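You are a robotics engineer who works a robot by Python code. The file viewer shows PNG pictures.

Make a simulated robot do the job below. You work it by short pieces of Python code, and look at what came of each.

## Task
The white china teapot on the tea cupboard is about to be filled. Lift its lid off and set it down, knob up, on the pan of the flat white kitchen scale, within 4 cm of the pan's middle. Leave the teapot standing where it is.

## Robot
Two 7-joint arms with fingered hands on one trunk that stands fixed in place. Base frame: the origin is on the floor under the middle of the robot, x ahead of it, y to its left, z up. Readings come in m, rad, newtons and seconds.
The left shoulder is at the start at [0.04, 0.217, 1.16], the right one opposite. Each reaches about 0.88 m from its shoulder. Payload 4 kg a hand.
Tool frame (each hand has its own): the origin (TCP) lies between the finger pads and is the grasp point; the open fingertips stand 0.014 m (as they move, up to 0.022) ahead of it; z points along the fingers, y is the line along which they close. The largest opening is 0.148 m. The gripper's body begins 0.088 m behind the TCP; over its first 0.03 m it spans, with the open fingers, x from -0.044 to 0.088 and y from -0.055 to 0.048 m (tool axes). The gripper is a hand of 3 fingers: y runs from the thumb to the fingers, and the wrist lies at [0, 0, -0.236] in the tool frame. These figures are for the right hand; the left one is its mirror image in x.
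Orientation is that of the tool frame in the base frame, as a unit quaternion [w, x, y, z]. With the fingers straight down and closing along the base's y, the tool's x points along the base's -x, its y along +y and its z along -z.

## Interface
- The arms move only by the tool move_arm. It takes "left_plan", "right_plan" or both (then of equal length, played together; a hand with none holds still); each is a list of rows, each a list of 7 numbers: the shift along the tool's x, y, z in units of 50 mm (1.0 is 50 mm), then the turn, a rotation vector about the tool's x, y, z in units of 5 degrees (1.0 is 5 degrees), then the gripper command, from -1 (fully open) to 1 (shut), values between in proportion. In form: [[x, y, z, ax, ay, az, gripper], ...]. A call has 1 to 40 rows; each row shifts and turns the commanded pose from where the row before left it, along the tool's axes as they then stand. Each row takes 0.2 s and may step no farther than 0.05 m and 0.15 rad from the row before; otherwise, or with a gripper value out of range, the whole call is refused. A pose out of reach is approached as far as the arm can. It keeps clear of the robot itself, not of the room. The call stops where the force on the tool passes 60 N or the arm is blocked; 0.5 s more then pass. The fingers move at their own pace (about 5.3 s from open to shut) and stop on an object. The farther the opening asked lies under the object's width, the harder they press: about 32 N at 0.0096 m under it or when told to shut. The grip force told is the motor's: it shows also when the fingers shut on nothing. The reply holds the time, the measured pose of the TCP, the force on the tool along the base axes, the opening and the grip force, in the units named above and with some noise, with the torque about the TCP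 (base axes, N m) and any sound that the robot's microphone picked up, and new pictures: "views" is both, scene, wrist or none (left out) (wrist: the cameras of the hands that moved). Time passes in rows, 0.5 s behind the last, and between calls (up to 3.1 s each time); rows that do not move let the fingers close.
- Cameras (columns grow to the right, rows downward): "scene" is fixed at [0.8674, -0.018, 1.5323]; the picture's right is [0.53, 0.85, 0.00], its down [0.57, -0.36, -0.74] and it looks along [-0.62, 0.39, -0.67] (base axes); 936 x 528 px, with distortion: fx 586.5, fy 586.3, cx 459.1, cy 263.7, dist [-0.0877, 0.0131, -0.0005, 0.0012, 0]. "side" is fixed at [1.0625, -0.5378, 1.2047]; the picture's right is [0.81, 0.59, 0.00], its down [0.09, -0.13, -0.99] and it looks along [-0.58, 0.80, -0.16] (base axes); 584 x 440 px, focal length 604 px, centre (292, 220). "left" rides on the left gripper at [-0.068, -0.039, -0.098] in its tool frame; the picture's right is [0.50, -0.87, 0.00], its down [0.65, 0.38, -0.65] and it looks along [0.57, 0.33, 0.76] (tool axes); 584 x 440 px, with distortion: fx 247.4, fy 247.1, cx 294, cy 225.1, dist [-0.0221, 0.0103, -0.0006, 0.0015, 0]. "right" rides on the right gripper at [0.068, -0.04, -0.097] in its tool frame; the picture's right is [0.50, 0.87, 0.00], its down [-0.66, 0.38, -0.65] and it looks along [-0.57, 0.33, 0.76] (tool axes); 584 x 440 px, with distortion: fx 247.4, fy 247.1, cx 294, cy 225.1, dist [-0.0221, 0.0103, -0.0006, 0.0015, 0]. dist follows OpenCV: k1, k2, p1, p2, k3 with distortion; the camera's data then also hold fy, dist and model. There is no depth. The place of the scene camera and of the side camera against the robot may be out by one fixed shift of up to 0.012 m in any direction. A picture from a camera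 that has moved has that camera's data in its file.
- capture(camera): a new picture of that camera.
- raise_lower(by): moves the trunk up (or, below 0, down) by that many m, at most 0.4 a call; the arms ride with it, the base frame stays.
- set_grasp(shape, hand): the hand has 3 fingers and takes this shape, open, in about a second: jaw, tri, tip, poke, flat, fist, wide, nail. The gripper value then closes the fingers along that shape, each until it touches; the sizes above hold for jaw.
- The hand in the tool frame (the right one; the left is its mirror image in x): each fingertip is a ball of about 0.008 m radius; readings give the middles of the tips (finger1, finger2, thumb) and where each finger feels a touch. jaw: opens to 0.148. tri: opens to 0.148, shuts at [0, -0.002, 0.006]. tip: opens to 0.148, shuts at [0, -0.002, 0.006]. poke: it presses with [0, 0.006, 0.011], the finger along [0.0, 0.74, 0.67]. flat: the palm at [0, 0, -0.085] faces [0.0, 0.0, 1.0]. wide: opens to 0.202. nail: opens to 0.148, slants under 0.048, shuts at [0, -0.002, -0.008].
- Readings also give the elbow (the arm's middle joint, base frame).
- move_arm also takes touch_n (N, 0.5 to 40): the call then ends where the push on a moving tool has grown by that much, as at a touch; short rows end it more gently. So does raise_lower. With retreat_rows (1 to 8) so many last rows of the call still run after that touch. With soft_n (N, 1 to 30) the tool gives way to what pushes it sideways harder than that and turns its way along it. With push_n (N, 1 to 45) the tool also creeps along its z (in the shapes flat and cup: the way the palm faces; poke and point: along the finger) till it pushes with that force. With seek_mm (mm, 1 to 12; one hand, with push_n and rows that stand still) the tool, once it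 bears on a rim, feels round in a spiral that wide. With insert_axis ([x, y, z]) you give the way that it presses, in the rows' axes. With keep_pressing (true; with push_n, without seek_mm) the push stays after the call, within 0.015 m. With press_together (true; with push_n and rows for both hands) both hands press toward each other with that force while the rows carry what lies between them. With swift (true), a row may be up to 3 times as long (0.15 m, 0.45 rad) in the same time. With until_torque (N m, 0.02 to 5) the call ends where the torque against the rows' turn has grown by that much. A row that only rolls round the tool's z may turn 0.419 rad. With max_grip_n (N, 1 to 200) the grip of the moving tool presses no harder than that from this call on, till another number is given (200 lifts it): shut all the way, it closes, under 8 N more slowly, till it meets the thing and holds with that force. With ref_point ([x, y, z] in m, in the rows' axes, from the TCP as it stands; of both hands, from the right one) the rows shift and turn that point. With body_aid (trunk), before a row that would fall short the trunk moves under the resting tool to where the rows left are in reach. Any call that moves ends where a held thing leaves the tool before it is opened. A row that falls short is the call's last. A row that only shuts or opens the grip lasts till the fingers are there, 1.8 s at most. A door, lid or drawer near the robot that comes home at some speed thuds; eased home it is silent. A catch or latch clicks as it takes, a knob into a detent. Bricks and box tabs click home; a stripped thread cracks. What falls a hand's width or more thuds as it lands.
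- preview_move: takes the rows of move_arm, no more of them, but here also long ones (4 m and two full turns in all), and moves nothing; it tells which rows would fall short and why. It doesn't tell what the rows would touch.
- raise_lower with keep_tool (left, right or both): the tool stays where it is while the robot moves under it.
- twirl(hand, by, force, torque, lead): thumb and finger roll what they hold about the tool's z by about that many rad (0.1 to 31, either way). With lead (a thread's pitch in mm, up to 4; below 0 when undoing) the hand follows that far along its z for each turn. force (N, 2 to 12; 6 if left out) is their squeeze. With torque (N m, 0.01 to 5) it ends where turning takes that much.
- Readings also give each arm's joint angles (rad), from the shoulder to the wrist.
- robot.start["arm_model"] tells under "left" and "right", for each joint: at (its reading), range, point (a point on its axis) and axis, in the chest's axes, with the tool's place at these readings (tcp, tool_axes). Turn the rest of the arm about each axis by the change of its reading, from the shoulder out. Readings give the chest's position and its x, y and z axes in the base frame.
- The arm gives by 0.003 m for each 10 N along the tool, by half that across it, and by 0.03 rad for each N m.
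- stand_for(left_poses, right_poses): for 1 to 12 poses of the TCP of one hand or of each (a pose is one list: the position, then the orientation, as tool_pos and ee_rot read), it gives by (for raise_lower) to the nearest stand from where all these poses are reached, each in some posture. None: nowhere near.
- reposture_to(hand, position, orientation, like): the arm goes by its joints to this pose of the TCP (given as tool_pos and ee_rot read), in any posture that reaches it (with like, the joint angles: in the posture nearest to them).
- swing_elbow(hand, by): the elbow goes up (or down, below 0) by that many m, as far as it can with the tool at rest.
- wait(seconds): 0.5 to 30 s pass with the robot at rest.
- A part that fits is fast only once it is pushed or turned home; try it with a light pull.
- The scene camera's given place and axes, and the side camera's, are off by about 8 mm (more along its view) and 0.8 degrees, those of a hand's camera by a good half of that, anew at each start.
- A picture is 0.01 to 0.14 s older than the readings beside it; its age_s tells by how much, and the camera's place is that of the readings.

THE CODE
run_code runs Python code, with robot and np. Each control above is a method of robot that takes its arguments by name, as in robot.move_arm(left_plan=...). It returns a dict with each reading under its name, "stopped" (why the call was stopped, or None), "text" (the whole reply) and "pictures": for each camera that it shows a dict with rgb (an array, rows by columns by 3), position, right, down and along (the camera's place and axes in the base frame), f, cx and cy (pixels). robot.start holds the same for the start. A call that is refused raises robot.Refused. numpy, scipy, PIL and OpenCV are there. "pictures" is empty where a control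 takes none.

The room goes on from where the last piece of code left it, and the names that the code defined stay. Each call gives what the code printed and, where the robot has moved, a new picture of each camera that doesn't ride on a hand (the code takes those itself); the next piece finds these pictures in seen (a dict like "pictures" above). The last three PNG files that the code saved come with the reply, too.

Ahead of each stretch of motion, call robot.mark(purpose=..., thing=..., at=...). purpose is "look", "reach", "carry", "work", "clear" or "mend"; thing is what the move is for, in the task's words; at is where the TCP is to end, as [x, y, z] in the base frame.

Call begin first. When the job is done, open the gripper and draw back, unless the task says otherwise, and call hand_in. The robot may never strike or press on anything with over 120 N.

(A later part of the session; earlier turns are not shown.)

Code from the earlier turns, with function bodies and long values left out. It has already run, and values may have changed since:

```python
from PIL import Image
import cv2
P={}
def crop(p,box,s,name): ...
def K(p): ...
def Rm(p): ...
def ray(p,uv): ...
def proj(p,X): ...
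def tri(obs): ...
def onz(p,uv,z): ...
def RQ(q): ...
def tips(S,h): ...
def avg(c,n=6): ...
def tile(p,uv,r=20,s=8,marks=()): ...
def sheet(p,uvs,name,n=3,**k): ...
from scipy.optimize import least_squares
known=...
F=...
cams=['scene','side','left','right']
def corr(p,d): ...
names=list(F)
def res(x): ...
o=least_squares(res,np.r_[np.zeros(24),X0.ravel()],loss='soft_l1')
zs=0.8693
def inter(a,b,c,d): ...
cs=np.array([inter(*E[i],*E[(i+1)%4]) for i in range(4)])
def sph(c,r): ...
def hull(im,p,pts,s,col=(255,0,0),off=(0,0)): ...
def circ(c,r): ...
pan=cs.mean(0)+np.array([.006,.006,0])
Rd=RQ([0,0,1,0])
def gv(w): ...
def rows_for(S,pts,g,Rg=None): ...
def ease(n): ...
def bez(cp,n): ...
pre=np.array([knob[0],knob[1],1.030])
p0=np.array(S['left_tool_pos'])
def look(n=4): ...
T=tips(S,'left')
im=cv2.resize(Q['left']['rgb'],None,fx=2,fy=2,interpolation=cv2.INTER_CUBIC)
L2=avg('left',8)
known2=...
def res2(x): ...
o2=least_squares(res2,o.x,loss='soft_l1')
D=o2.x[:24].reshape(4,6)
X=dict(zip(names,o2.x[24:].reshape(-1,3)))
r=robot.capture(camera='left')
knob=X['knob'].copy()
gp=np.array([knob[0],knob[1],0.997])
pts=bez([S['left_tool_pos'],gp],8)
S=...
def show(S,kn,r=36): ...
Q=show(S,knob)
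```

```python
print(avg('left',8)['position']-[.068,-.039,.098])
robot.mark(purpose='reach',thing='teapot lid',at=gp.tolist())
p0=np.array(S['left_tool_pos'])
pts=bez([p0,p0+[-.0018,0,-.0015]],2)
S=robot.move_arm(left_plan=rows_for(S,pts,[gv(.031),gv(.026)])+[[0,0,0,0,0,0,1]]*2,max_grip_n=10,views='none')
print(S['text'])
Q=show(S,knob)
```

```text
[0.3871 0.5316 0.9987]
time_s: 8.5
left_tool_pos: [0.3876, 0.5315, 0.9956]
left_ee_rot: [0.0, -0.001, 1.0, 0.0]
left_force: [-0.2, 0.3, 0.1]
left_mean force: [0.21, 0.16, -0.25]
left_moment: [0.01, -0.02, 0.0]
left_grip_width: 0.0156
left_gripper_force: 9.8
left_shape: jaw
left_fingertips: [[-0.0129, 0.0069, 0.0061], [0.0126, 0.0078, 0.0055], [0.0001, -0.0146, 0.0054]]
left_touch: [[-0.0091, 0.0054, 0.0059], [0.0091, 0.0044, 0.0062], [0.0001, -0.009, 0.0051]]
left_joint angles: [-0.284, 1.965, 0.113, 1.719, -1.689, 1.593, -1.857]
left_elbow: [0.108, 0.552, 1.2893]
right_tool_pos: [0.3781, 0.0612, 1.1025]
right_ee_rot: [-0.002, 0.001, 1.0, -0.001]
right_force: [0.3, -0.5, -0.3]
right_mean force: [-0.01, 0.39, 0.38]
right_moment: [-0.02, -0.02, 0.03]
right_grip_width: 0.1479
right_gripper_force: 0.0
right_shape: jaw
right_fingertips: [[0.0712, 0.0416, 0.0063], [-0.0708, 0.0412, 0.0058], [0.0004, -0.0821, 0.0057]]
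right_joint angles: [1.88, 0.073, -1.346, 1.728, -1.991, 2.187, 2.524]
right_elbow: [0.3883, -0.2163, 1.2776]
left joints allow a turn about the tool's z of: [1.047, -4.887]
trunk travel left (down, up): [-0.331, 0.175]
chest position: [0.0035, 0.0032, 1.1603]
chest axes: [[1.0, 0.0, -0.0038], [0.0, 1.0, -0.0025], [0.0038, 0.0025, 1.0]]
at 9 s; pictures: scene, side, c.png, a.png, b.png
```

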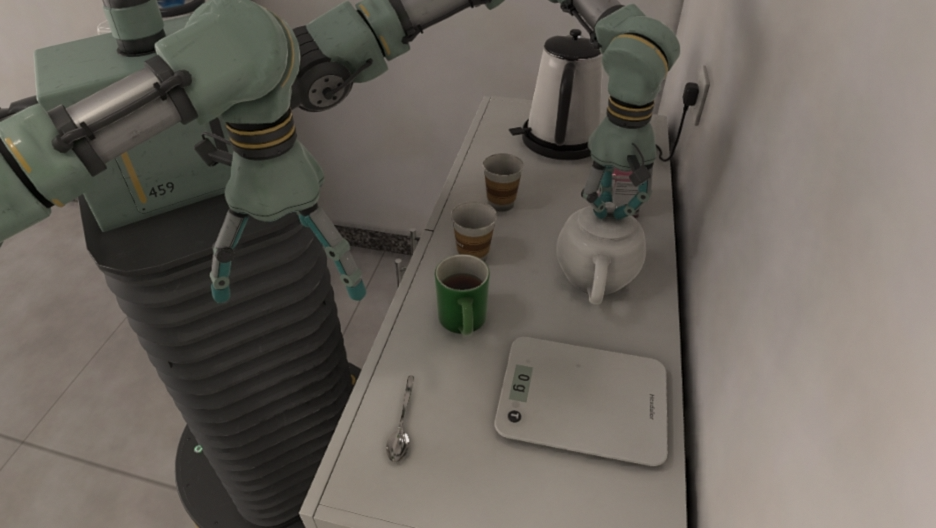

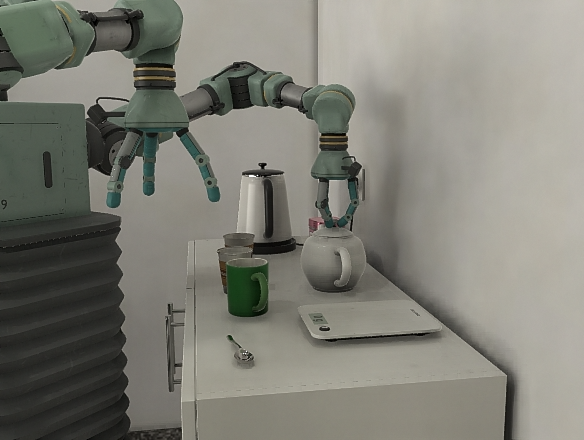

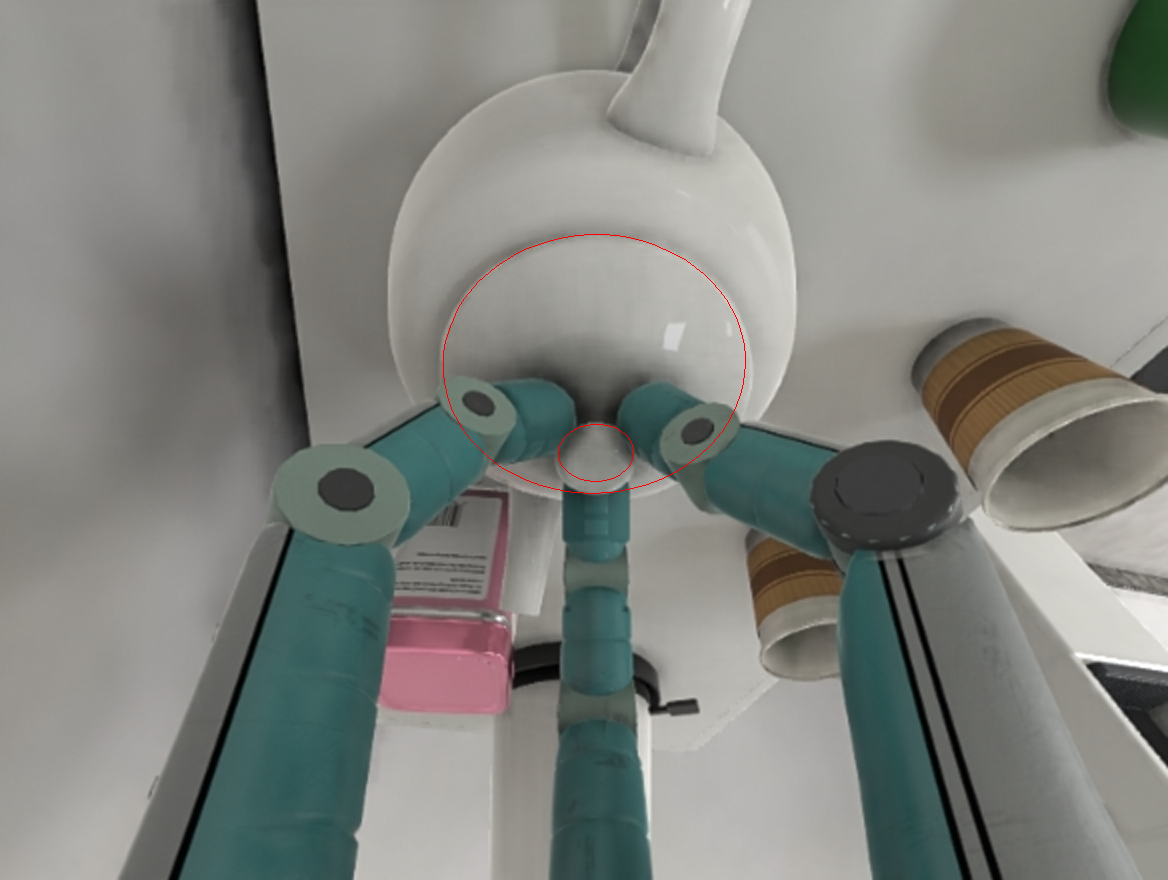

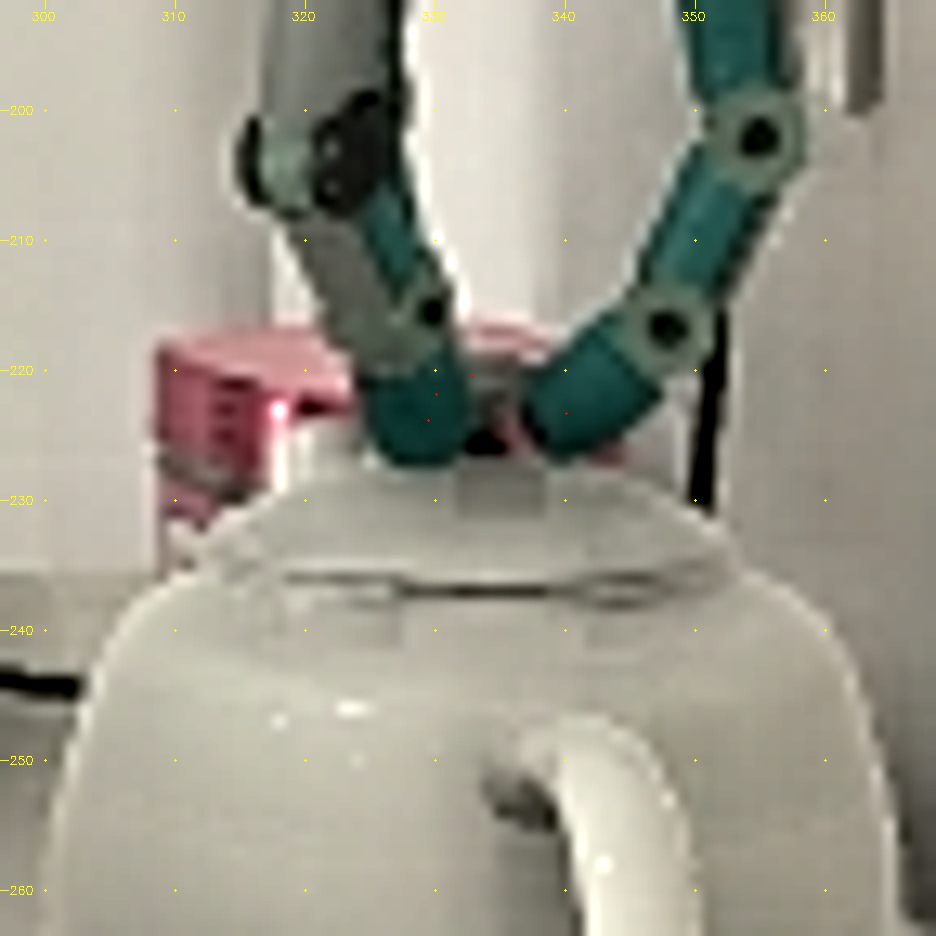

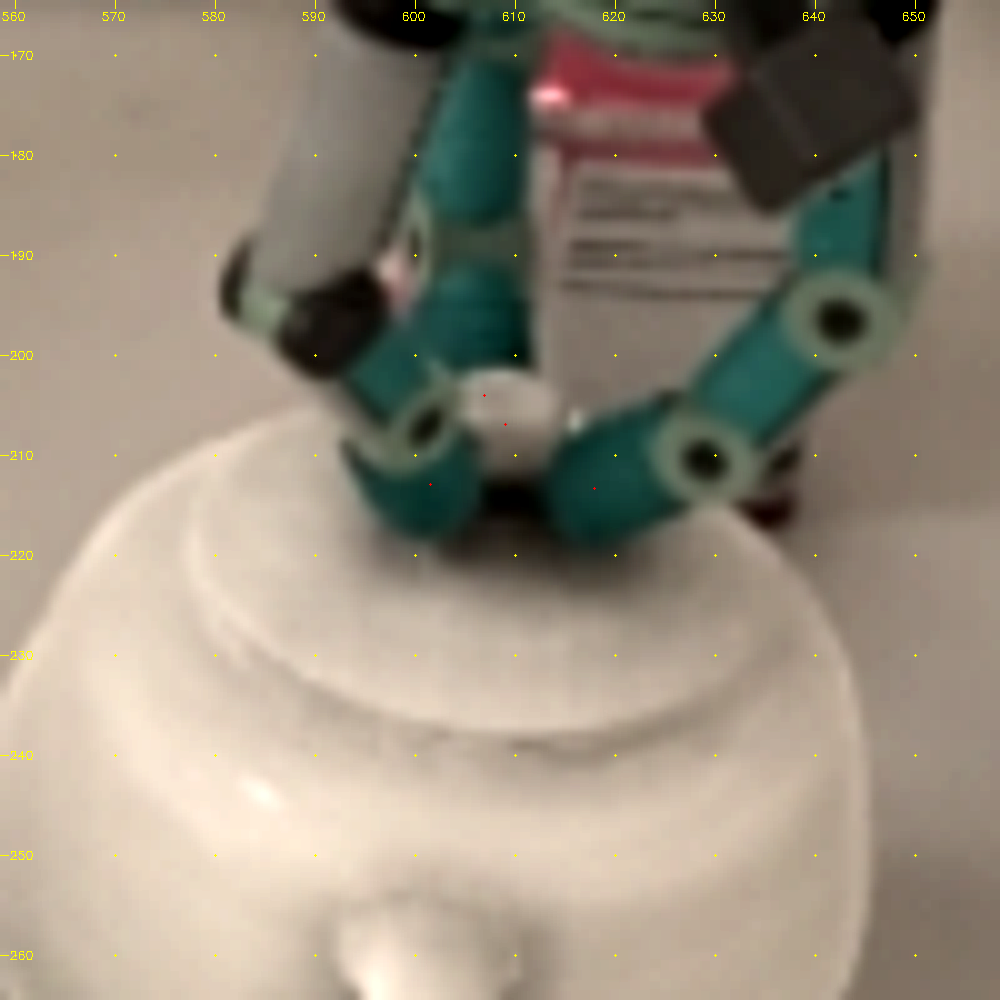

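```python
p0=np.array(S['left_tool_pos']);up=p0+[0,0,.055]
robot.mark(purpose='carry',thing='teapot lid',at=up.tolist())
S=robot.move_arm(left_plan=rows_for(S,bez([p0,up],9),1),views='none')
print(S['text'])
Q=show(S,np.array(S['left_tool_pos'])-[0,0,.001])
```

```text
time_s: 10.7
left_tool_pos: [0.3868, 0.5313, 1.051]
left_ee_rot: [0.0, 0.0, 1.0, 0.0]
left_force: [-0.4, 0.1, -0.4]
left_moment: [-0.02, 0.02, 0.0]
left_grip_width: 0.0156
left_gripper_force: 9.7
left_shape: jaw
left_fingertips: [[-0.0129, 0.0069, 0.0061], [0.0126, 0.0078, 0.0055], [0.0001, -0.0146, 0.0054]]
left_touch: [[-0.0092, 0.0048, 0.0061], [0.0088, 0.0051, 0.0058], [0.0005, -0.0091, 0.0051]]
left_joint angles: [-0.209, 2.047, 0.106, 1.665, -1.628, 1.693, -1.95]
left_elbow: [0.105, 0.5368, 1.3235]
right_tool_pos: [0.3782, 0.0611, 1.1024]
right_ee_rot: [-0.002, 0.001, 1.0, -0.001]
right_force: [0.2, -0.1, 0.2]
right_moment: [0.0, 0.01, -0.03]
right_grip_width: 0.1479
right_gripper_force: 0.1
right_shape: jaw
right_fingertips: [[0.0712, 0.0416, 0.0063], [-0.0708, 0.0412, 0.0058], [0.0004, -0.0821, 0.0057]]
right_joint angles: [1.88, 0.073, -1.346, 1.728, -1.991, 2.187, 2.524]
right_elbow: [0.3883, -0.2163, 1.2776]
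left joints allow a turn about the tool's z of: [1.047, -5.061]
trunk travel left (down, up): [-0.331, 0.175]
chest position: [0.0035, 0.0031, 1.1603]
chest axes: [[1.0, 0.0, -0.0038], [0.0, 1.0, -0.0024], [0.0038, 0.0024, 1.0]]
at 11 s; pictures: scene, side, c.png, a.png, b.png
```

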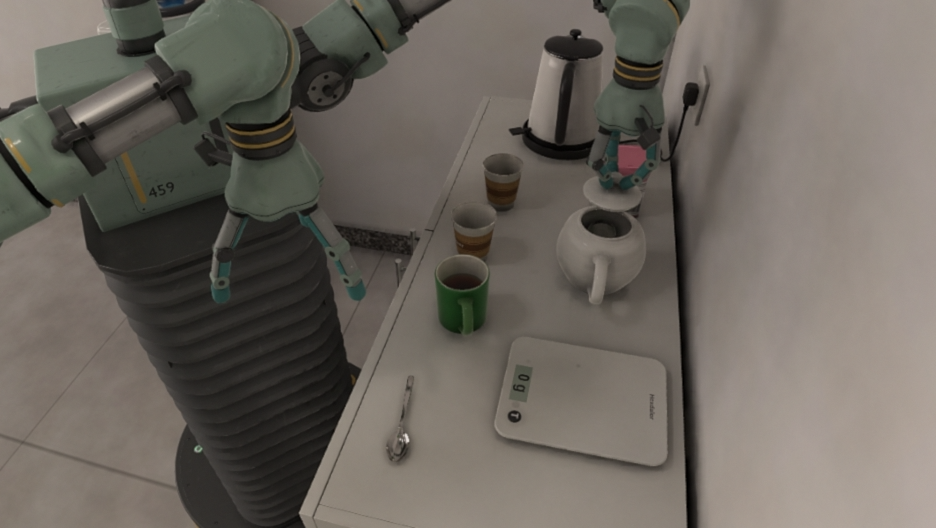

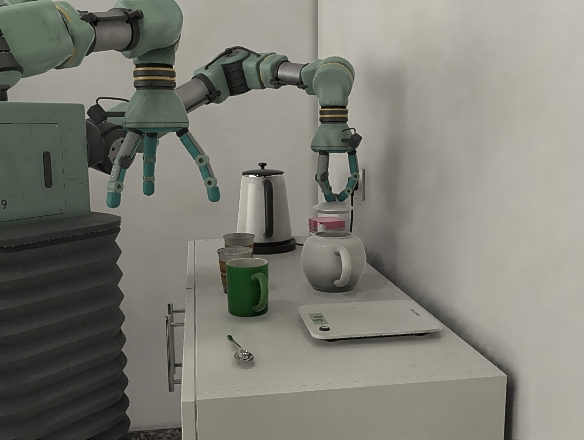

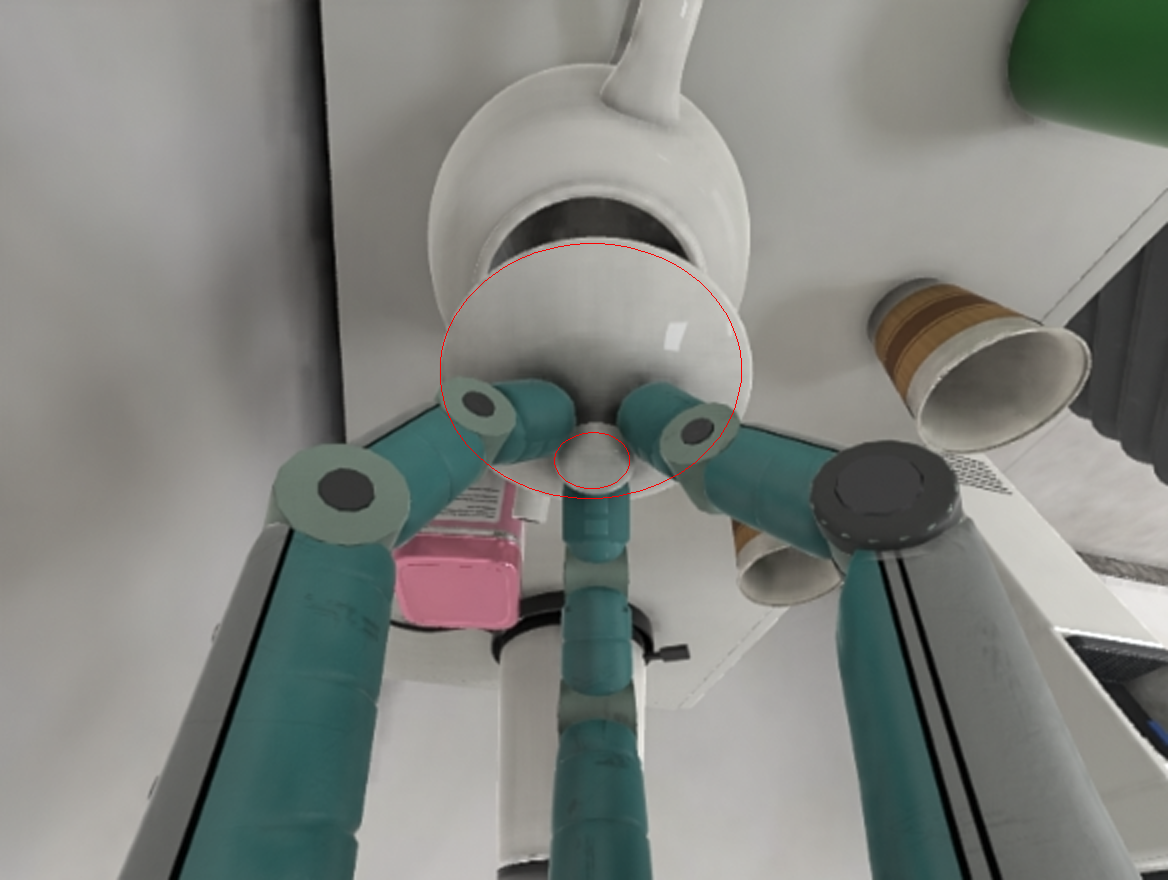

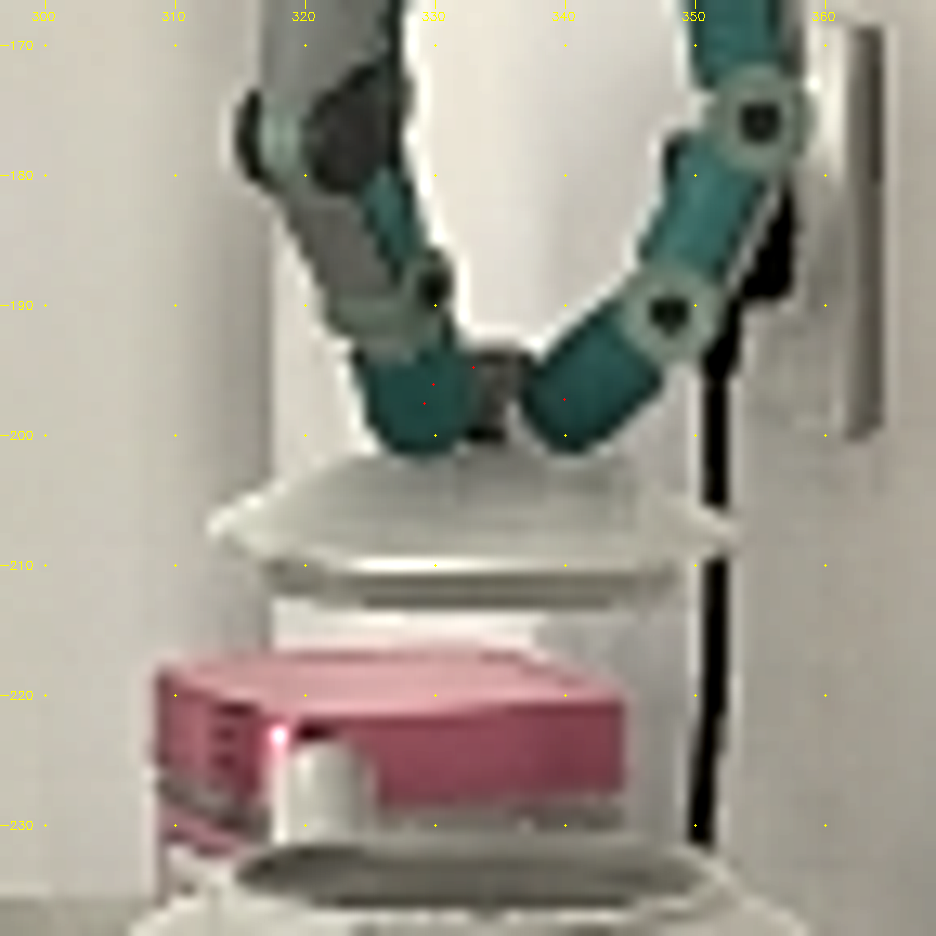

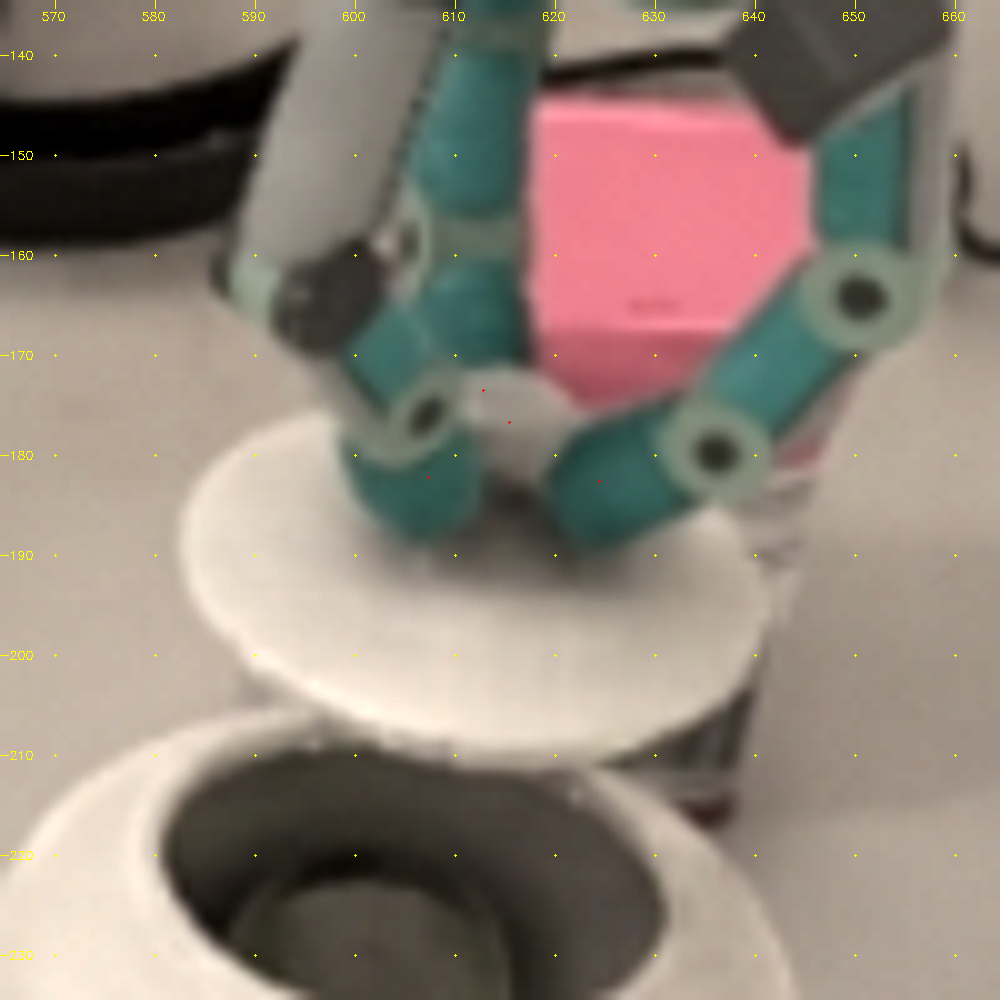

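```python
p0=np.array(S['left_tool_pos']);dest=np.array([pan[0],pan[1],zs+.037])
robot.mark(purpose='carry',thing='teapot lid',at=dest.tolist())
a=dest+[0,0,.012]
pts=bez([p0,[*(p0[:2]*.25+a[:2]*.75),1.055],[a[0],a[1],1.05],a],20)
dist=np.linalg.norm(pts[:,:2]-p0[:2],axis=1)
assert pts[dist<.19,2].min()>1.015
S=robot.move_arm(left_plan=rows_for(S,pts,1,Rd),views='none')
print(S['stopped'],S['left_tool_pos'],S['left_force'],S['left_grip_width'])
if S['stopped'] is None and S['left_grip_width']>.012:
    S=robot.move_arm(left_plan=[[0,0,.002/.05,0,0,0,1]]*3+[[0,0,.001/.05,0,0,0,1]]*12,touch_n=2,views='none')
print(S['text'])
Q=show(S,np.array(S['left_tool_pos'])-[0,0,.001],r=50)
```

```text
None [0.5726, 0.3576, 0.9187] [0.6, 0.5, -0.6] 0.0156
time_s: 18.2
left_tool_pos: [0.5712, 0.3549, 0.905]
left_ee_rot: [0.0, -0.001, 1.0, 0.0]
left_force: [-0.3, -0.6, 0.3]
left_moment: [0.05, 0.03, -0.01]
left_grip_width: 0.0151
left_gripper_force: 10.5
left_shape: jaw
left_fingertips: [[-0.0135, 0.0068, 0.006], [0.0126, 0.0078, 0.0055], [0.0001, -0.0146, 0.0054]]
left_touch: [[-0.0092, 0.0054, 0.0074], [0.0091, 0.0053, 0.0055], [-0.0001, -0.0085, 0.005]]
left_joint angles: [-1.131, 2.501, 0.625, 1.333, -1.349, 1.244, -1.545]
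left_elbow: [0.3254, 0.4203, 1.265]
right_tool_pos: [0.3783, 0.0611, 1.1024]
right_ee_rot: [-0.002, 0.001, 1.0, -0.001]
right_force: [-1.0, -0.8, 0.0]
right_moment: [0.03, -0.01, 0.01]
right_grip_width: 0.1479
right_gripper_force: 0.0
right_shape: jaw
right_fingertips: [[0.0712, 0.0416, 0.0063], [-0.0708, 0.0412, 0.0058], [0.0004, -0.0821, 0.0057]]
right_joint angles: [1.883, 0.07, -1.344, 1.726, -1.99, 2.189, 2.525]
right_elbow: [0.3874, -0.2164, 1.2785]
left joints allow a turn about the tool's z of: [1.396, -4.538]
trunk travel left (down, up): [-0.33, 0.176]
chest position: [0.0052, 0.003, 1.1591]
chest axes: [[1.0, 0.0, -0.0049], [0.0, 1.0, -0.0016], [0.0049, 0.0016, 1.0]]
stopped in row 13 (left hand): the force on the tool changed by as much as was asked; the commanded pose now lies on the row's line, as far along as the tool got
at 18 s; pictures: scene, side, c.png, a.png, b.png
```

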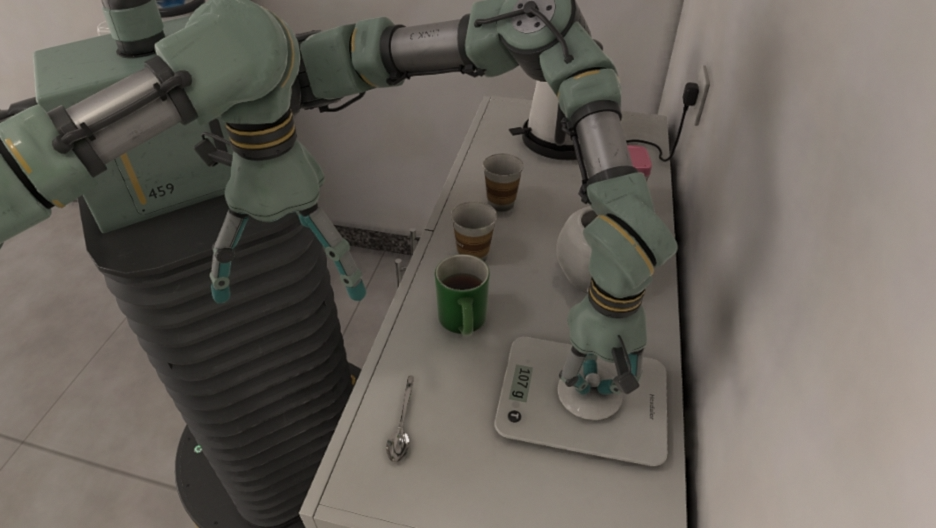

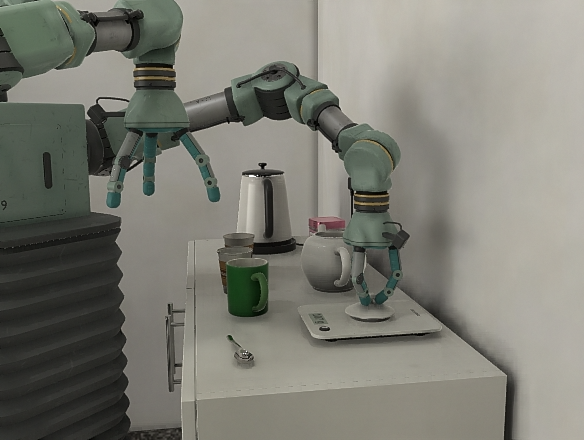

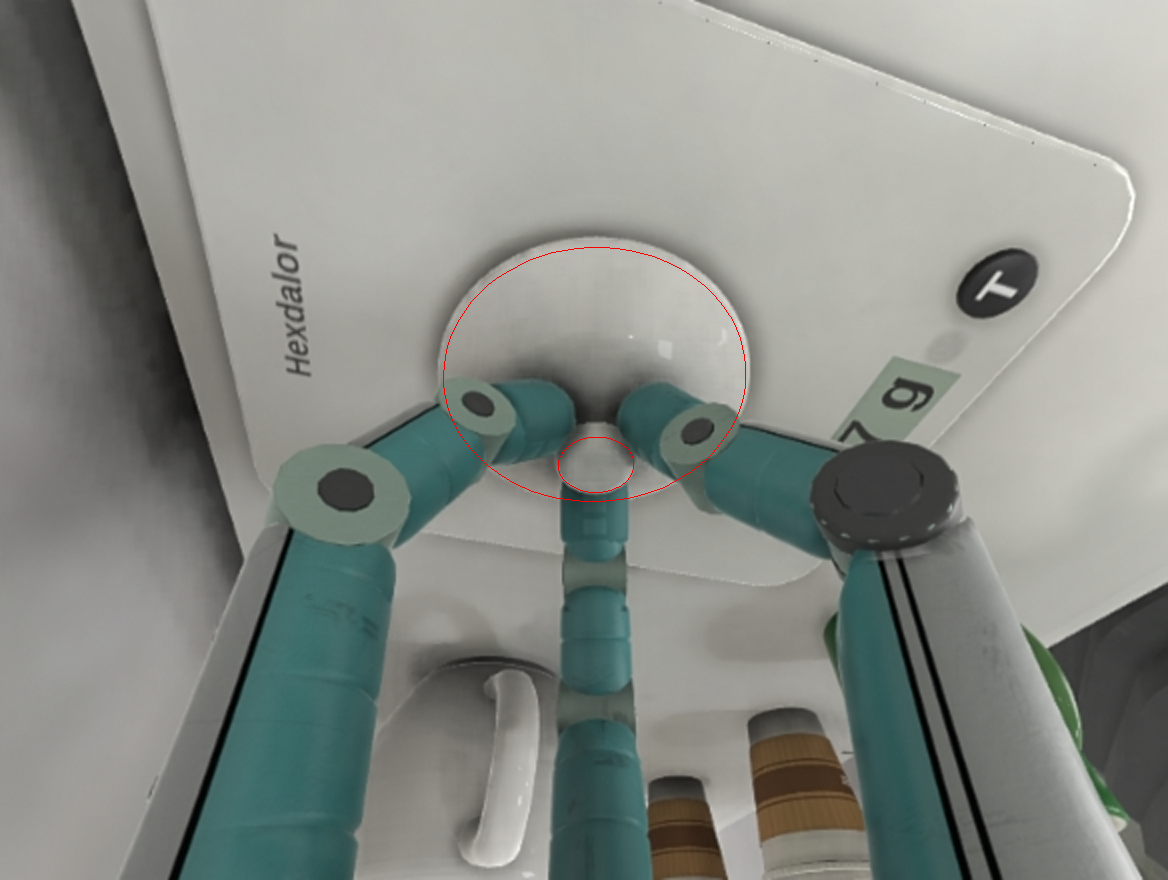

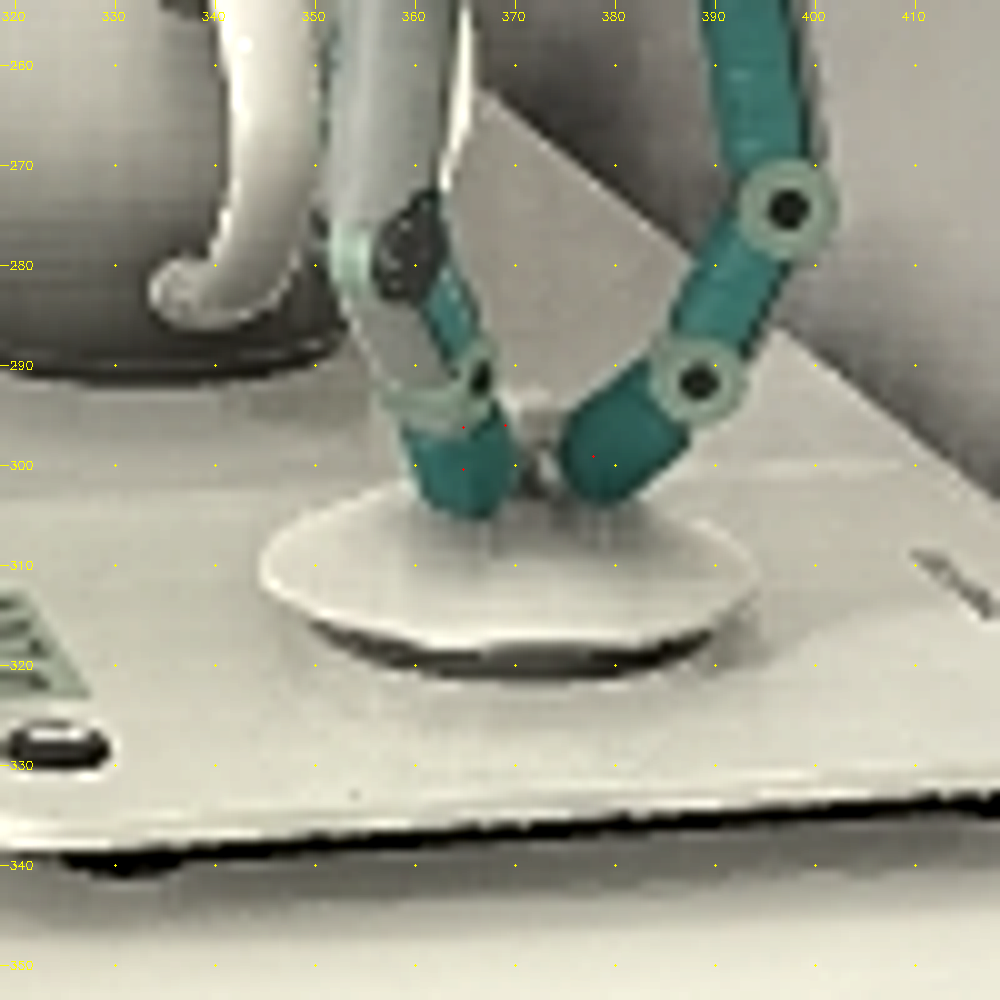

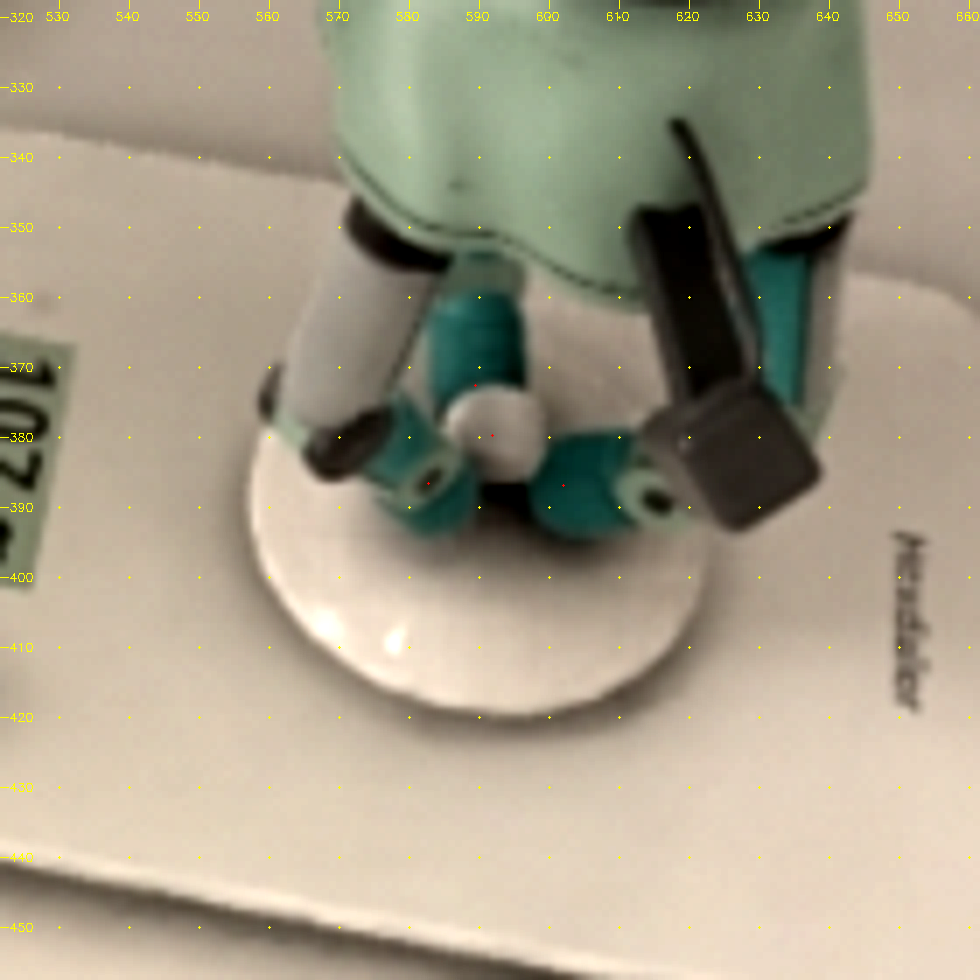

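```python
p0=np.array(S['left_tool_pos']);end=p0+[-.04,-.02,.17]
robot.mark(purpose='clear',thing='teapot lid',at=end.tolist())
S=robot.move_arm(left_plan=[[0,0,0,0,0,0,gv(.042)]],views='none')
print(S['left_grip_width'],S['stopped'])
if S['left_grip_width']>.035:
    p0=np.array(S['left_tool_pos'])
    S=robot.move_arm(left_plan=rows_for(S,bez([p0,p0+[0,0,.10],end],14),-1),views='none')
print(S['text'])
Q=look()
kn=np.array([.572,.356,.905])
Image.fromarray(tile(Q['side'],(372,305),r=40,s=12)).save('a.png')
Image.fromarray(tile(Q['scene'],(580,400),r=100,s=5)).save('b.png')
d=np.abs(Q['scene']['rgb'].astype(int)-P['scene']['rgb']).clip(0,63)*4
Image.fromarray(d.astype(np.uint8)).save('c.png')
```

```text
0.0425 None
time_s: 22.7
left_tool_pos: [0.5327, 0.3377, 1.0751]
left_ee_rot: [0.0, -0.001, 1.0, 0.0]
left_force: [0.0, 0.1, 0.4]
left_moment: [-0.01, 0.0, 0.02]
left_grip_width: 0.1475
left_gripper_force: 0.0
left_shape: jaw
left_fingertips: [[-0.071, 0.0418, 0.0064], [0.0702, 0.0405, 0.0061], [0.0, -0.082, 0.0058]]
left_joint angles: [-0.77, 2.484, 0.641, 1.447, -1.386, 1.604, -1.63]
left_elbow: [0.2643, 0.4277, 1.3584]
right_tool_pos: [0.3781, 0.0611, 1.1024]
right_ee_rot: [-0.002, 0.001, 1.0, -0.001]
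right_force: [-0.3, 0.4, 0.4]
right_moment: [-0.02, -0.01, -0.05]
right_grip_width: 0.1479
right_gripper_force: 0.0
right_shape: jaw
right_fingertips: [[0.0712, 0.0416, 0.0063], [-0.0708, 0.0412, 0.0058], [0.0004, -0.0821, 0.0057]]
right_joint angles: [1.883, 0.07, -1.346, 1.726, -1.99, 2.189, 2.525]
right_elbow: [0.3876, -0.216, 1.2765]
left joints allow a turn about the tool's z of: [1.222, -4.538]
trunk travel left (down, up): [-0.33, 0.176]
chest position: [0.0048, 0.003, 1.1591]
chest axes: [[1.0, 0.0, -0.0045], [0.0, 1.0, -0.0016], [0.0045, 0.0016, 1.0]]
at 23 s; pictures: scene, side, a.png, b.png, c.png
```

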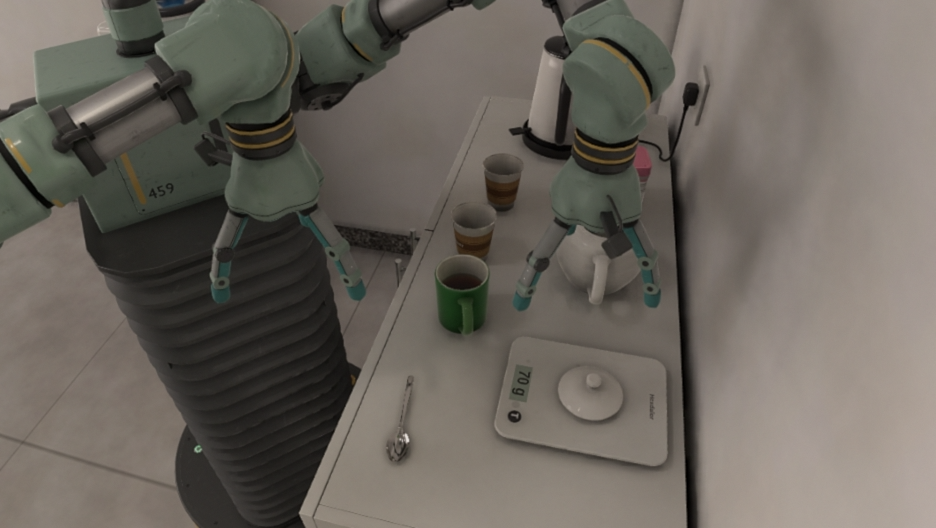

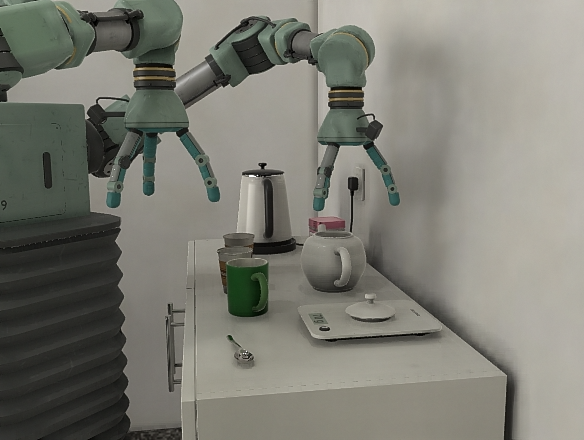

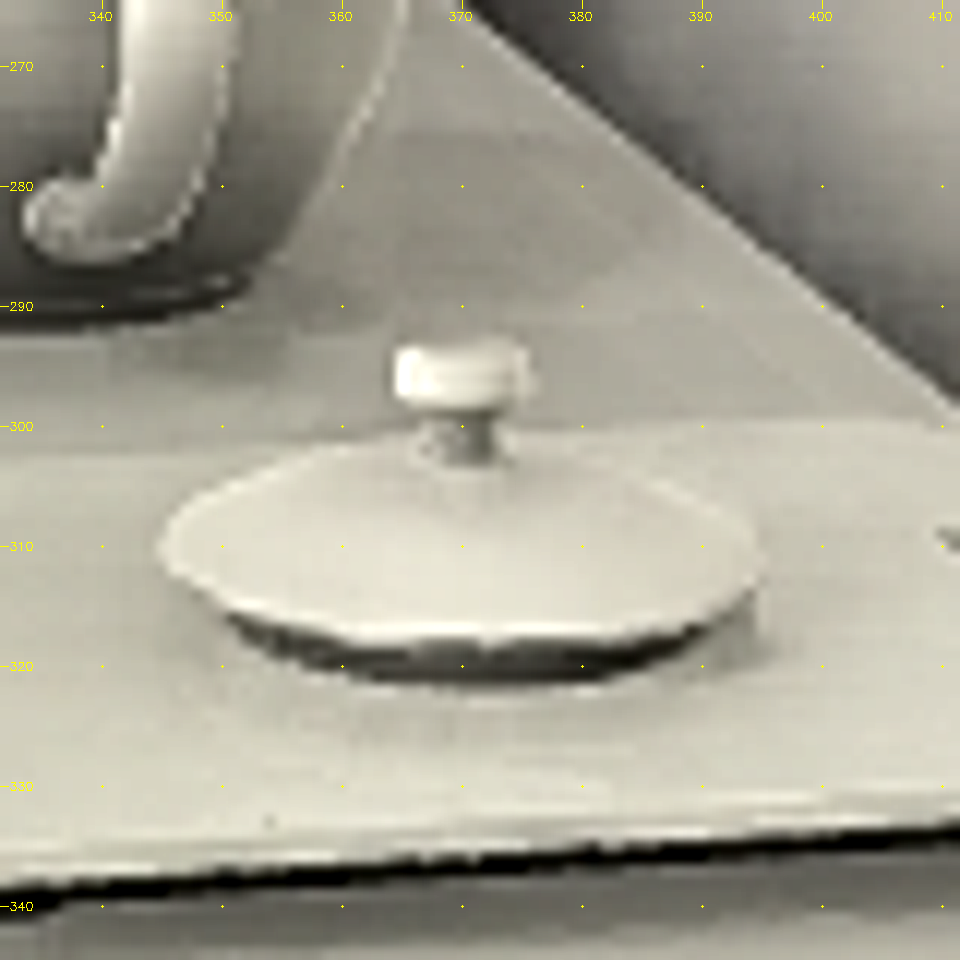

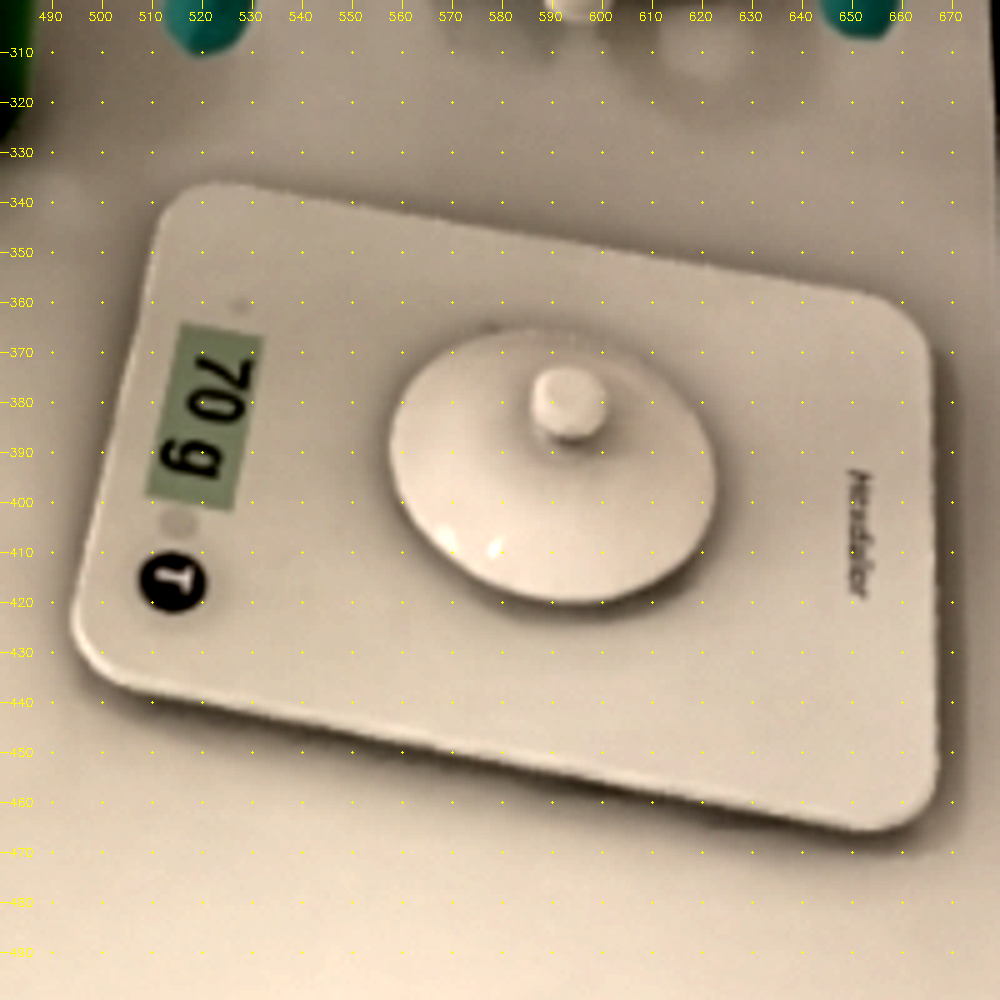

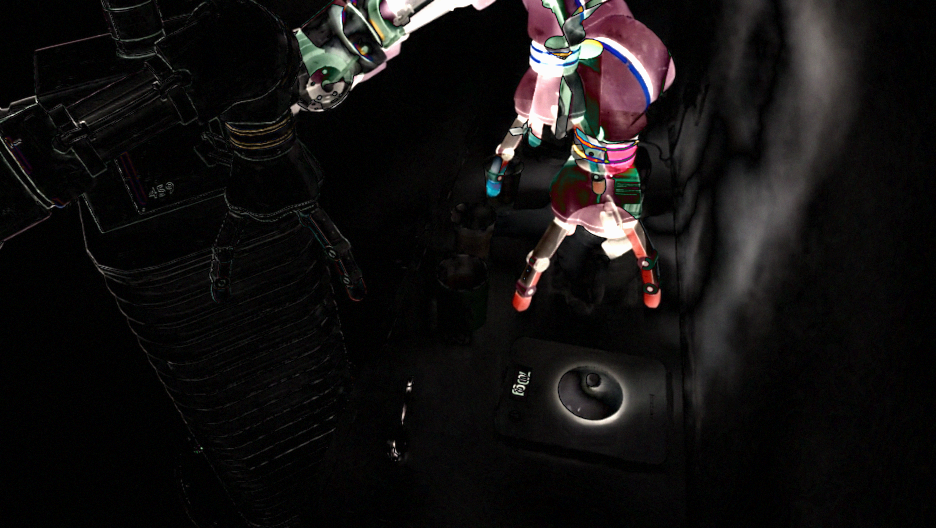

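```python
k,e=tri([(Q['scene'],(593.4,380)),(Q['side'],(370.2,295.5))]);print(k,e,np.linalg.norm((k-cs.mean(0))[:2]))
```

```text
[0.573  0.3557 0.905 ] [0.0001, 0.0001] 0.0071956537154991155
at 23 s; pictures: none, as the robot has not moved
```

Request:
hand_in()

```text
Handed in.
```

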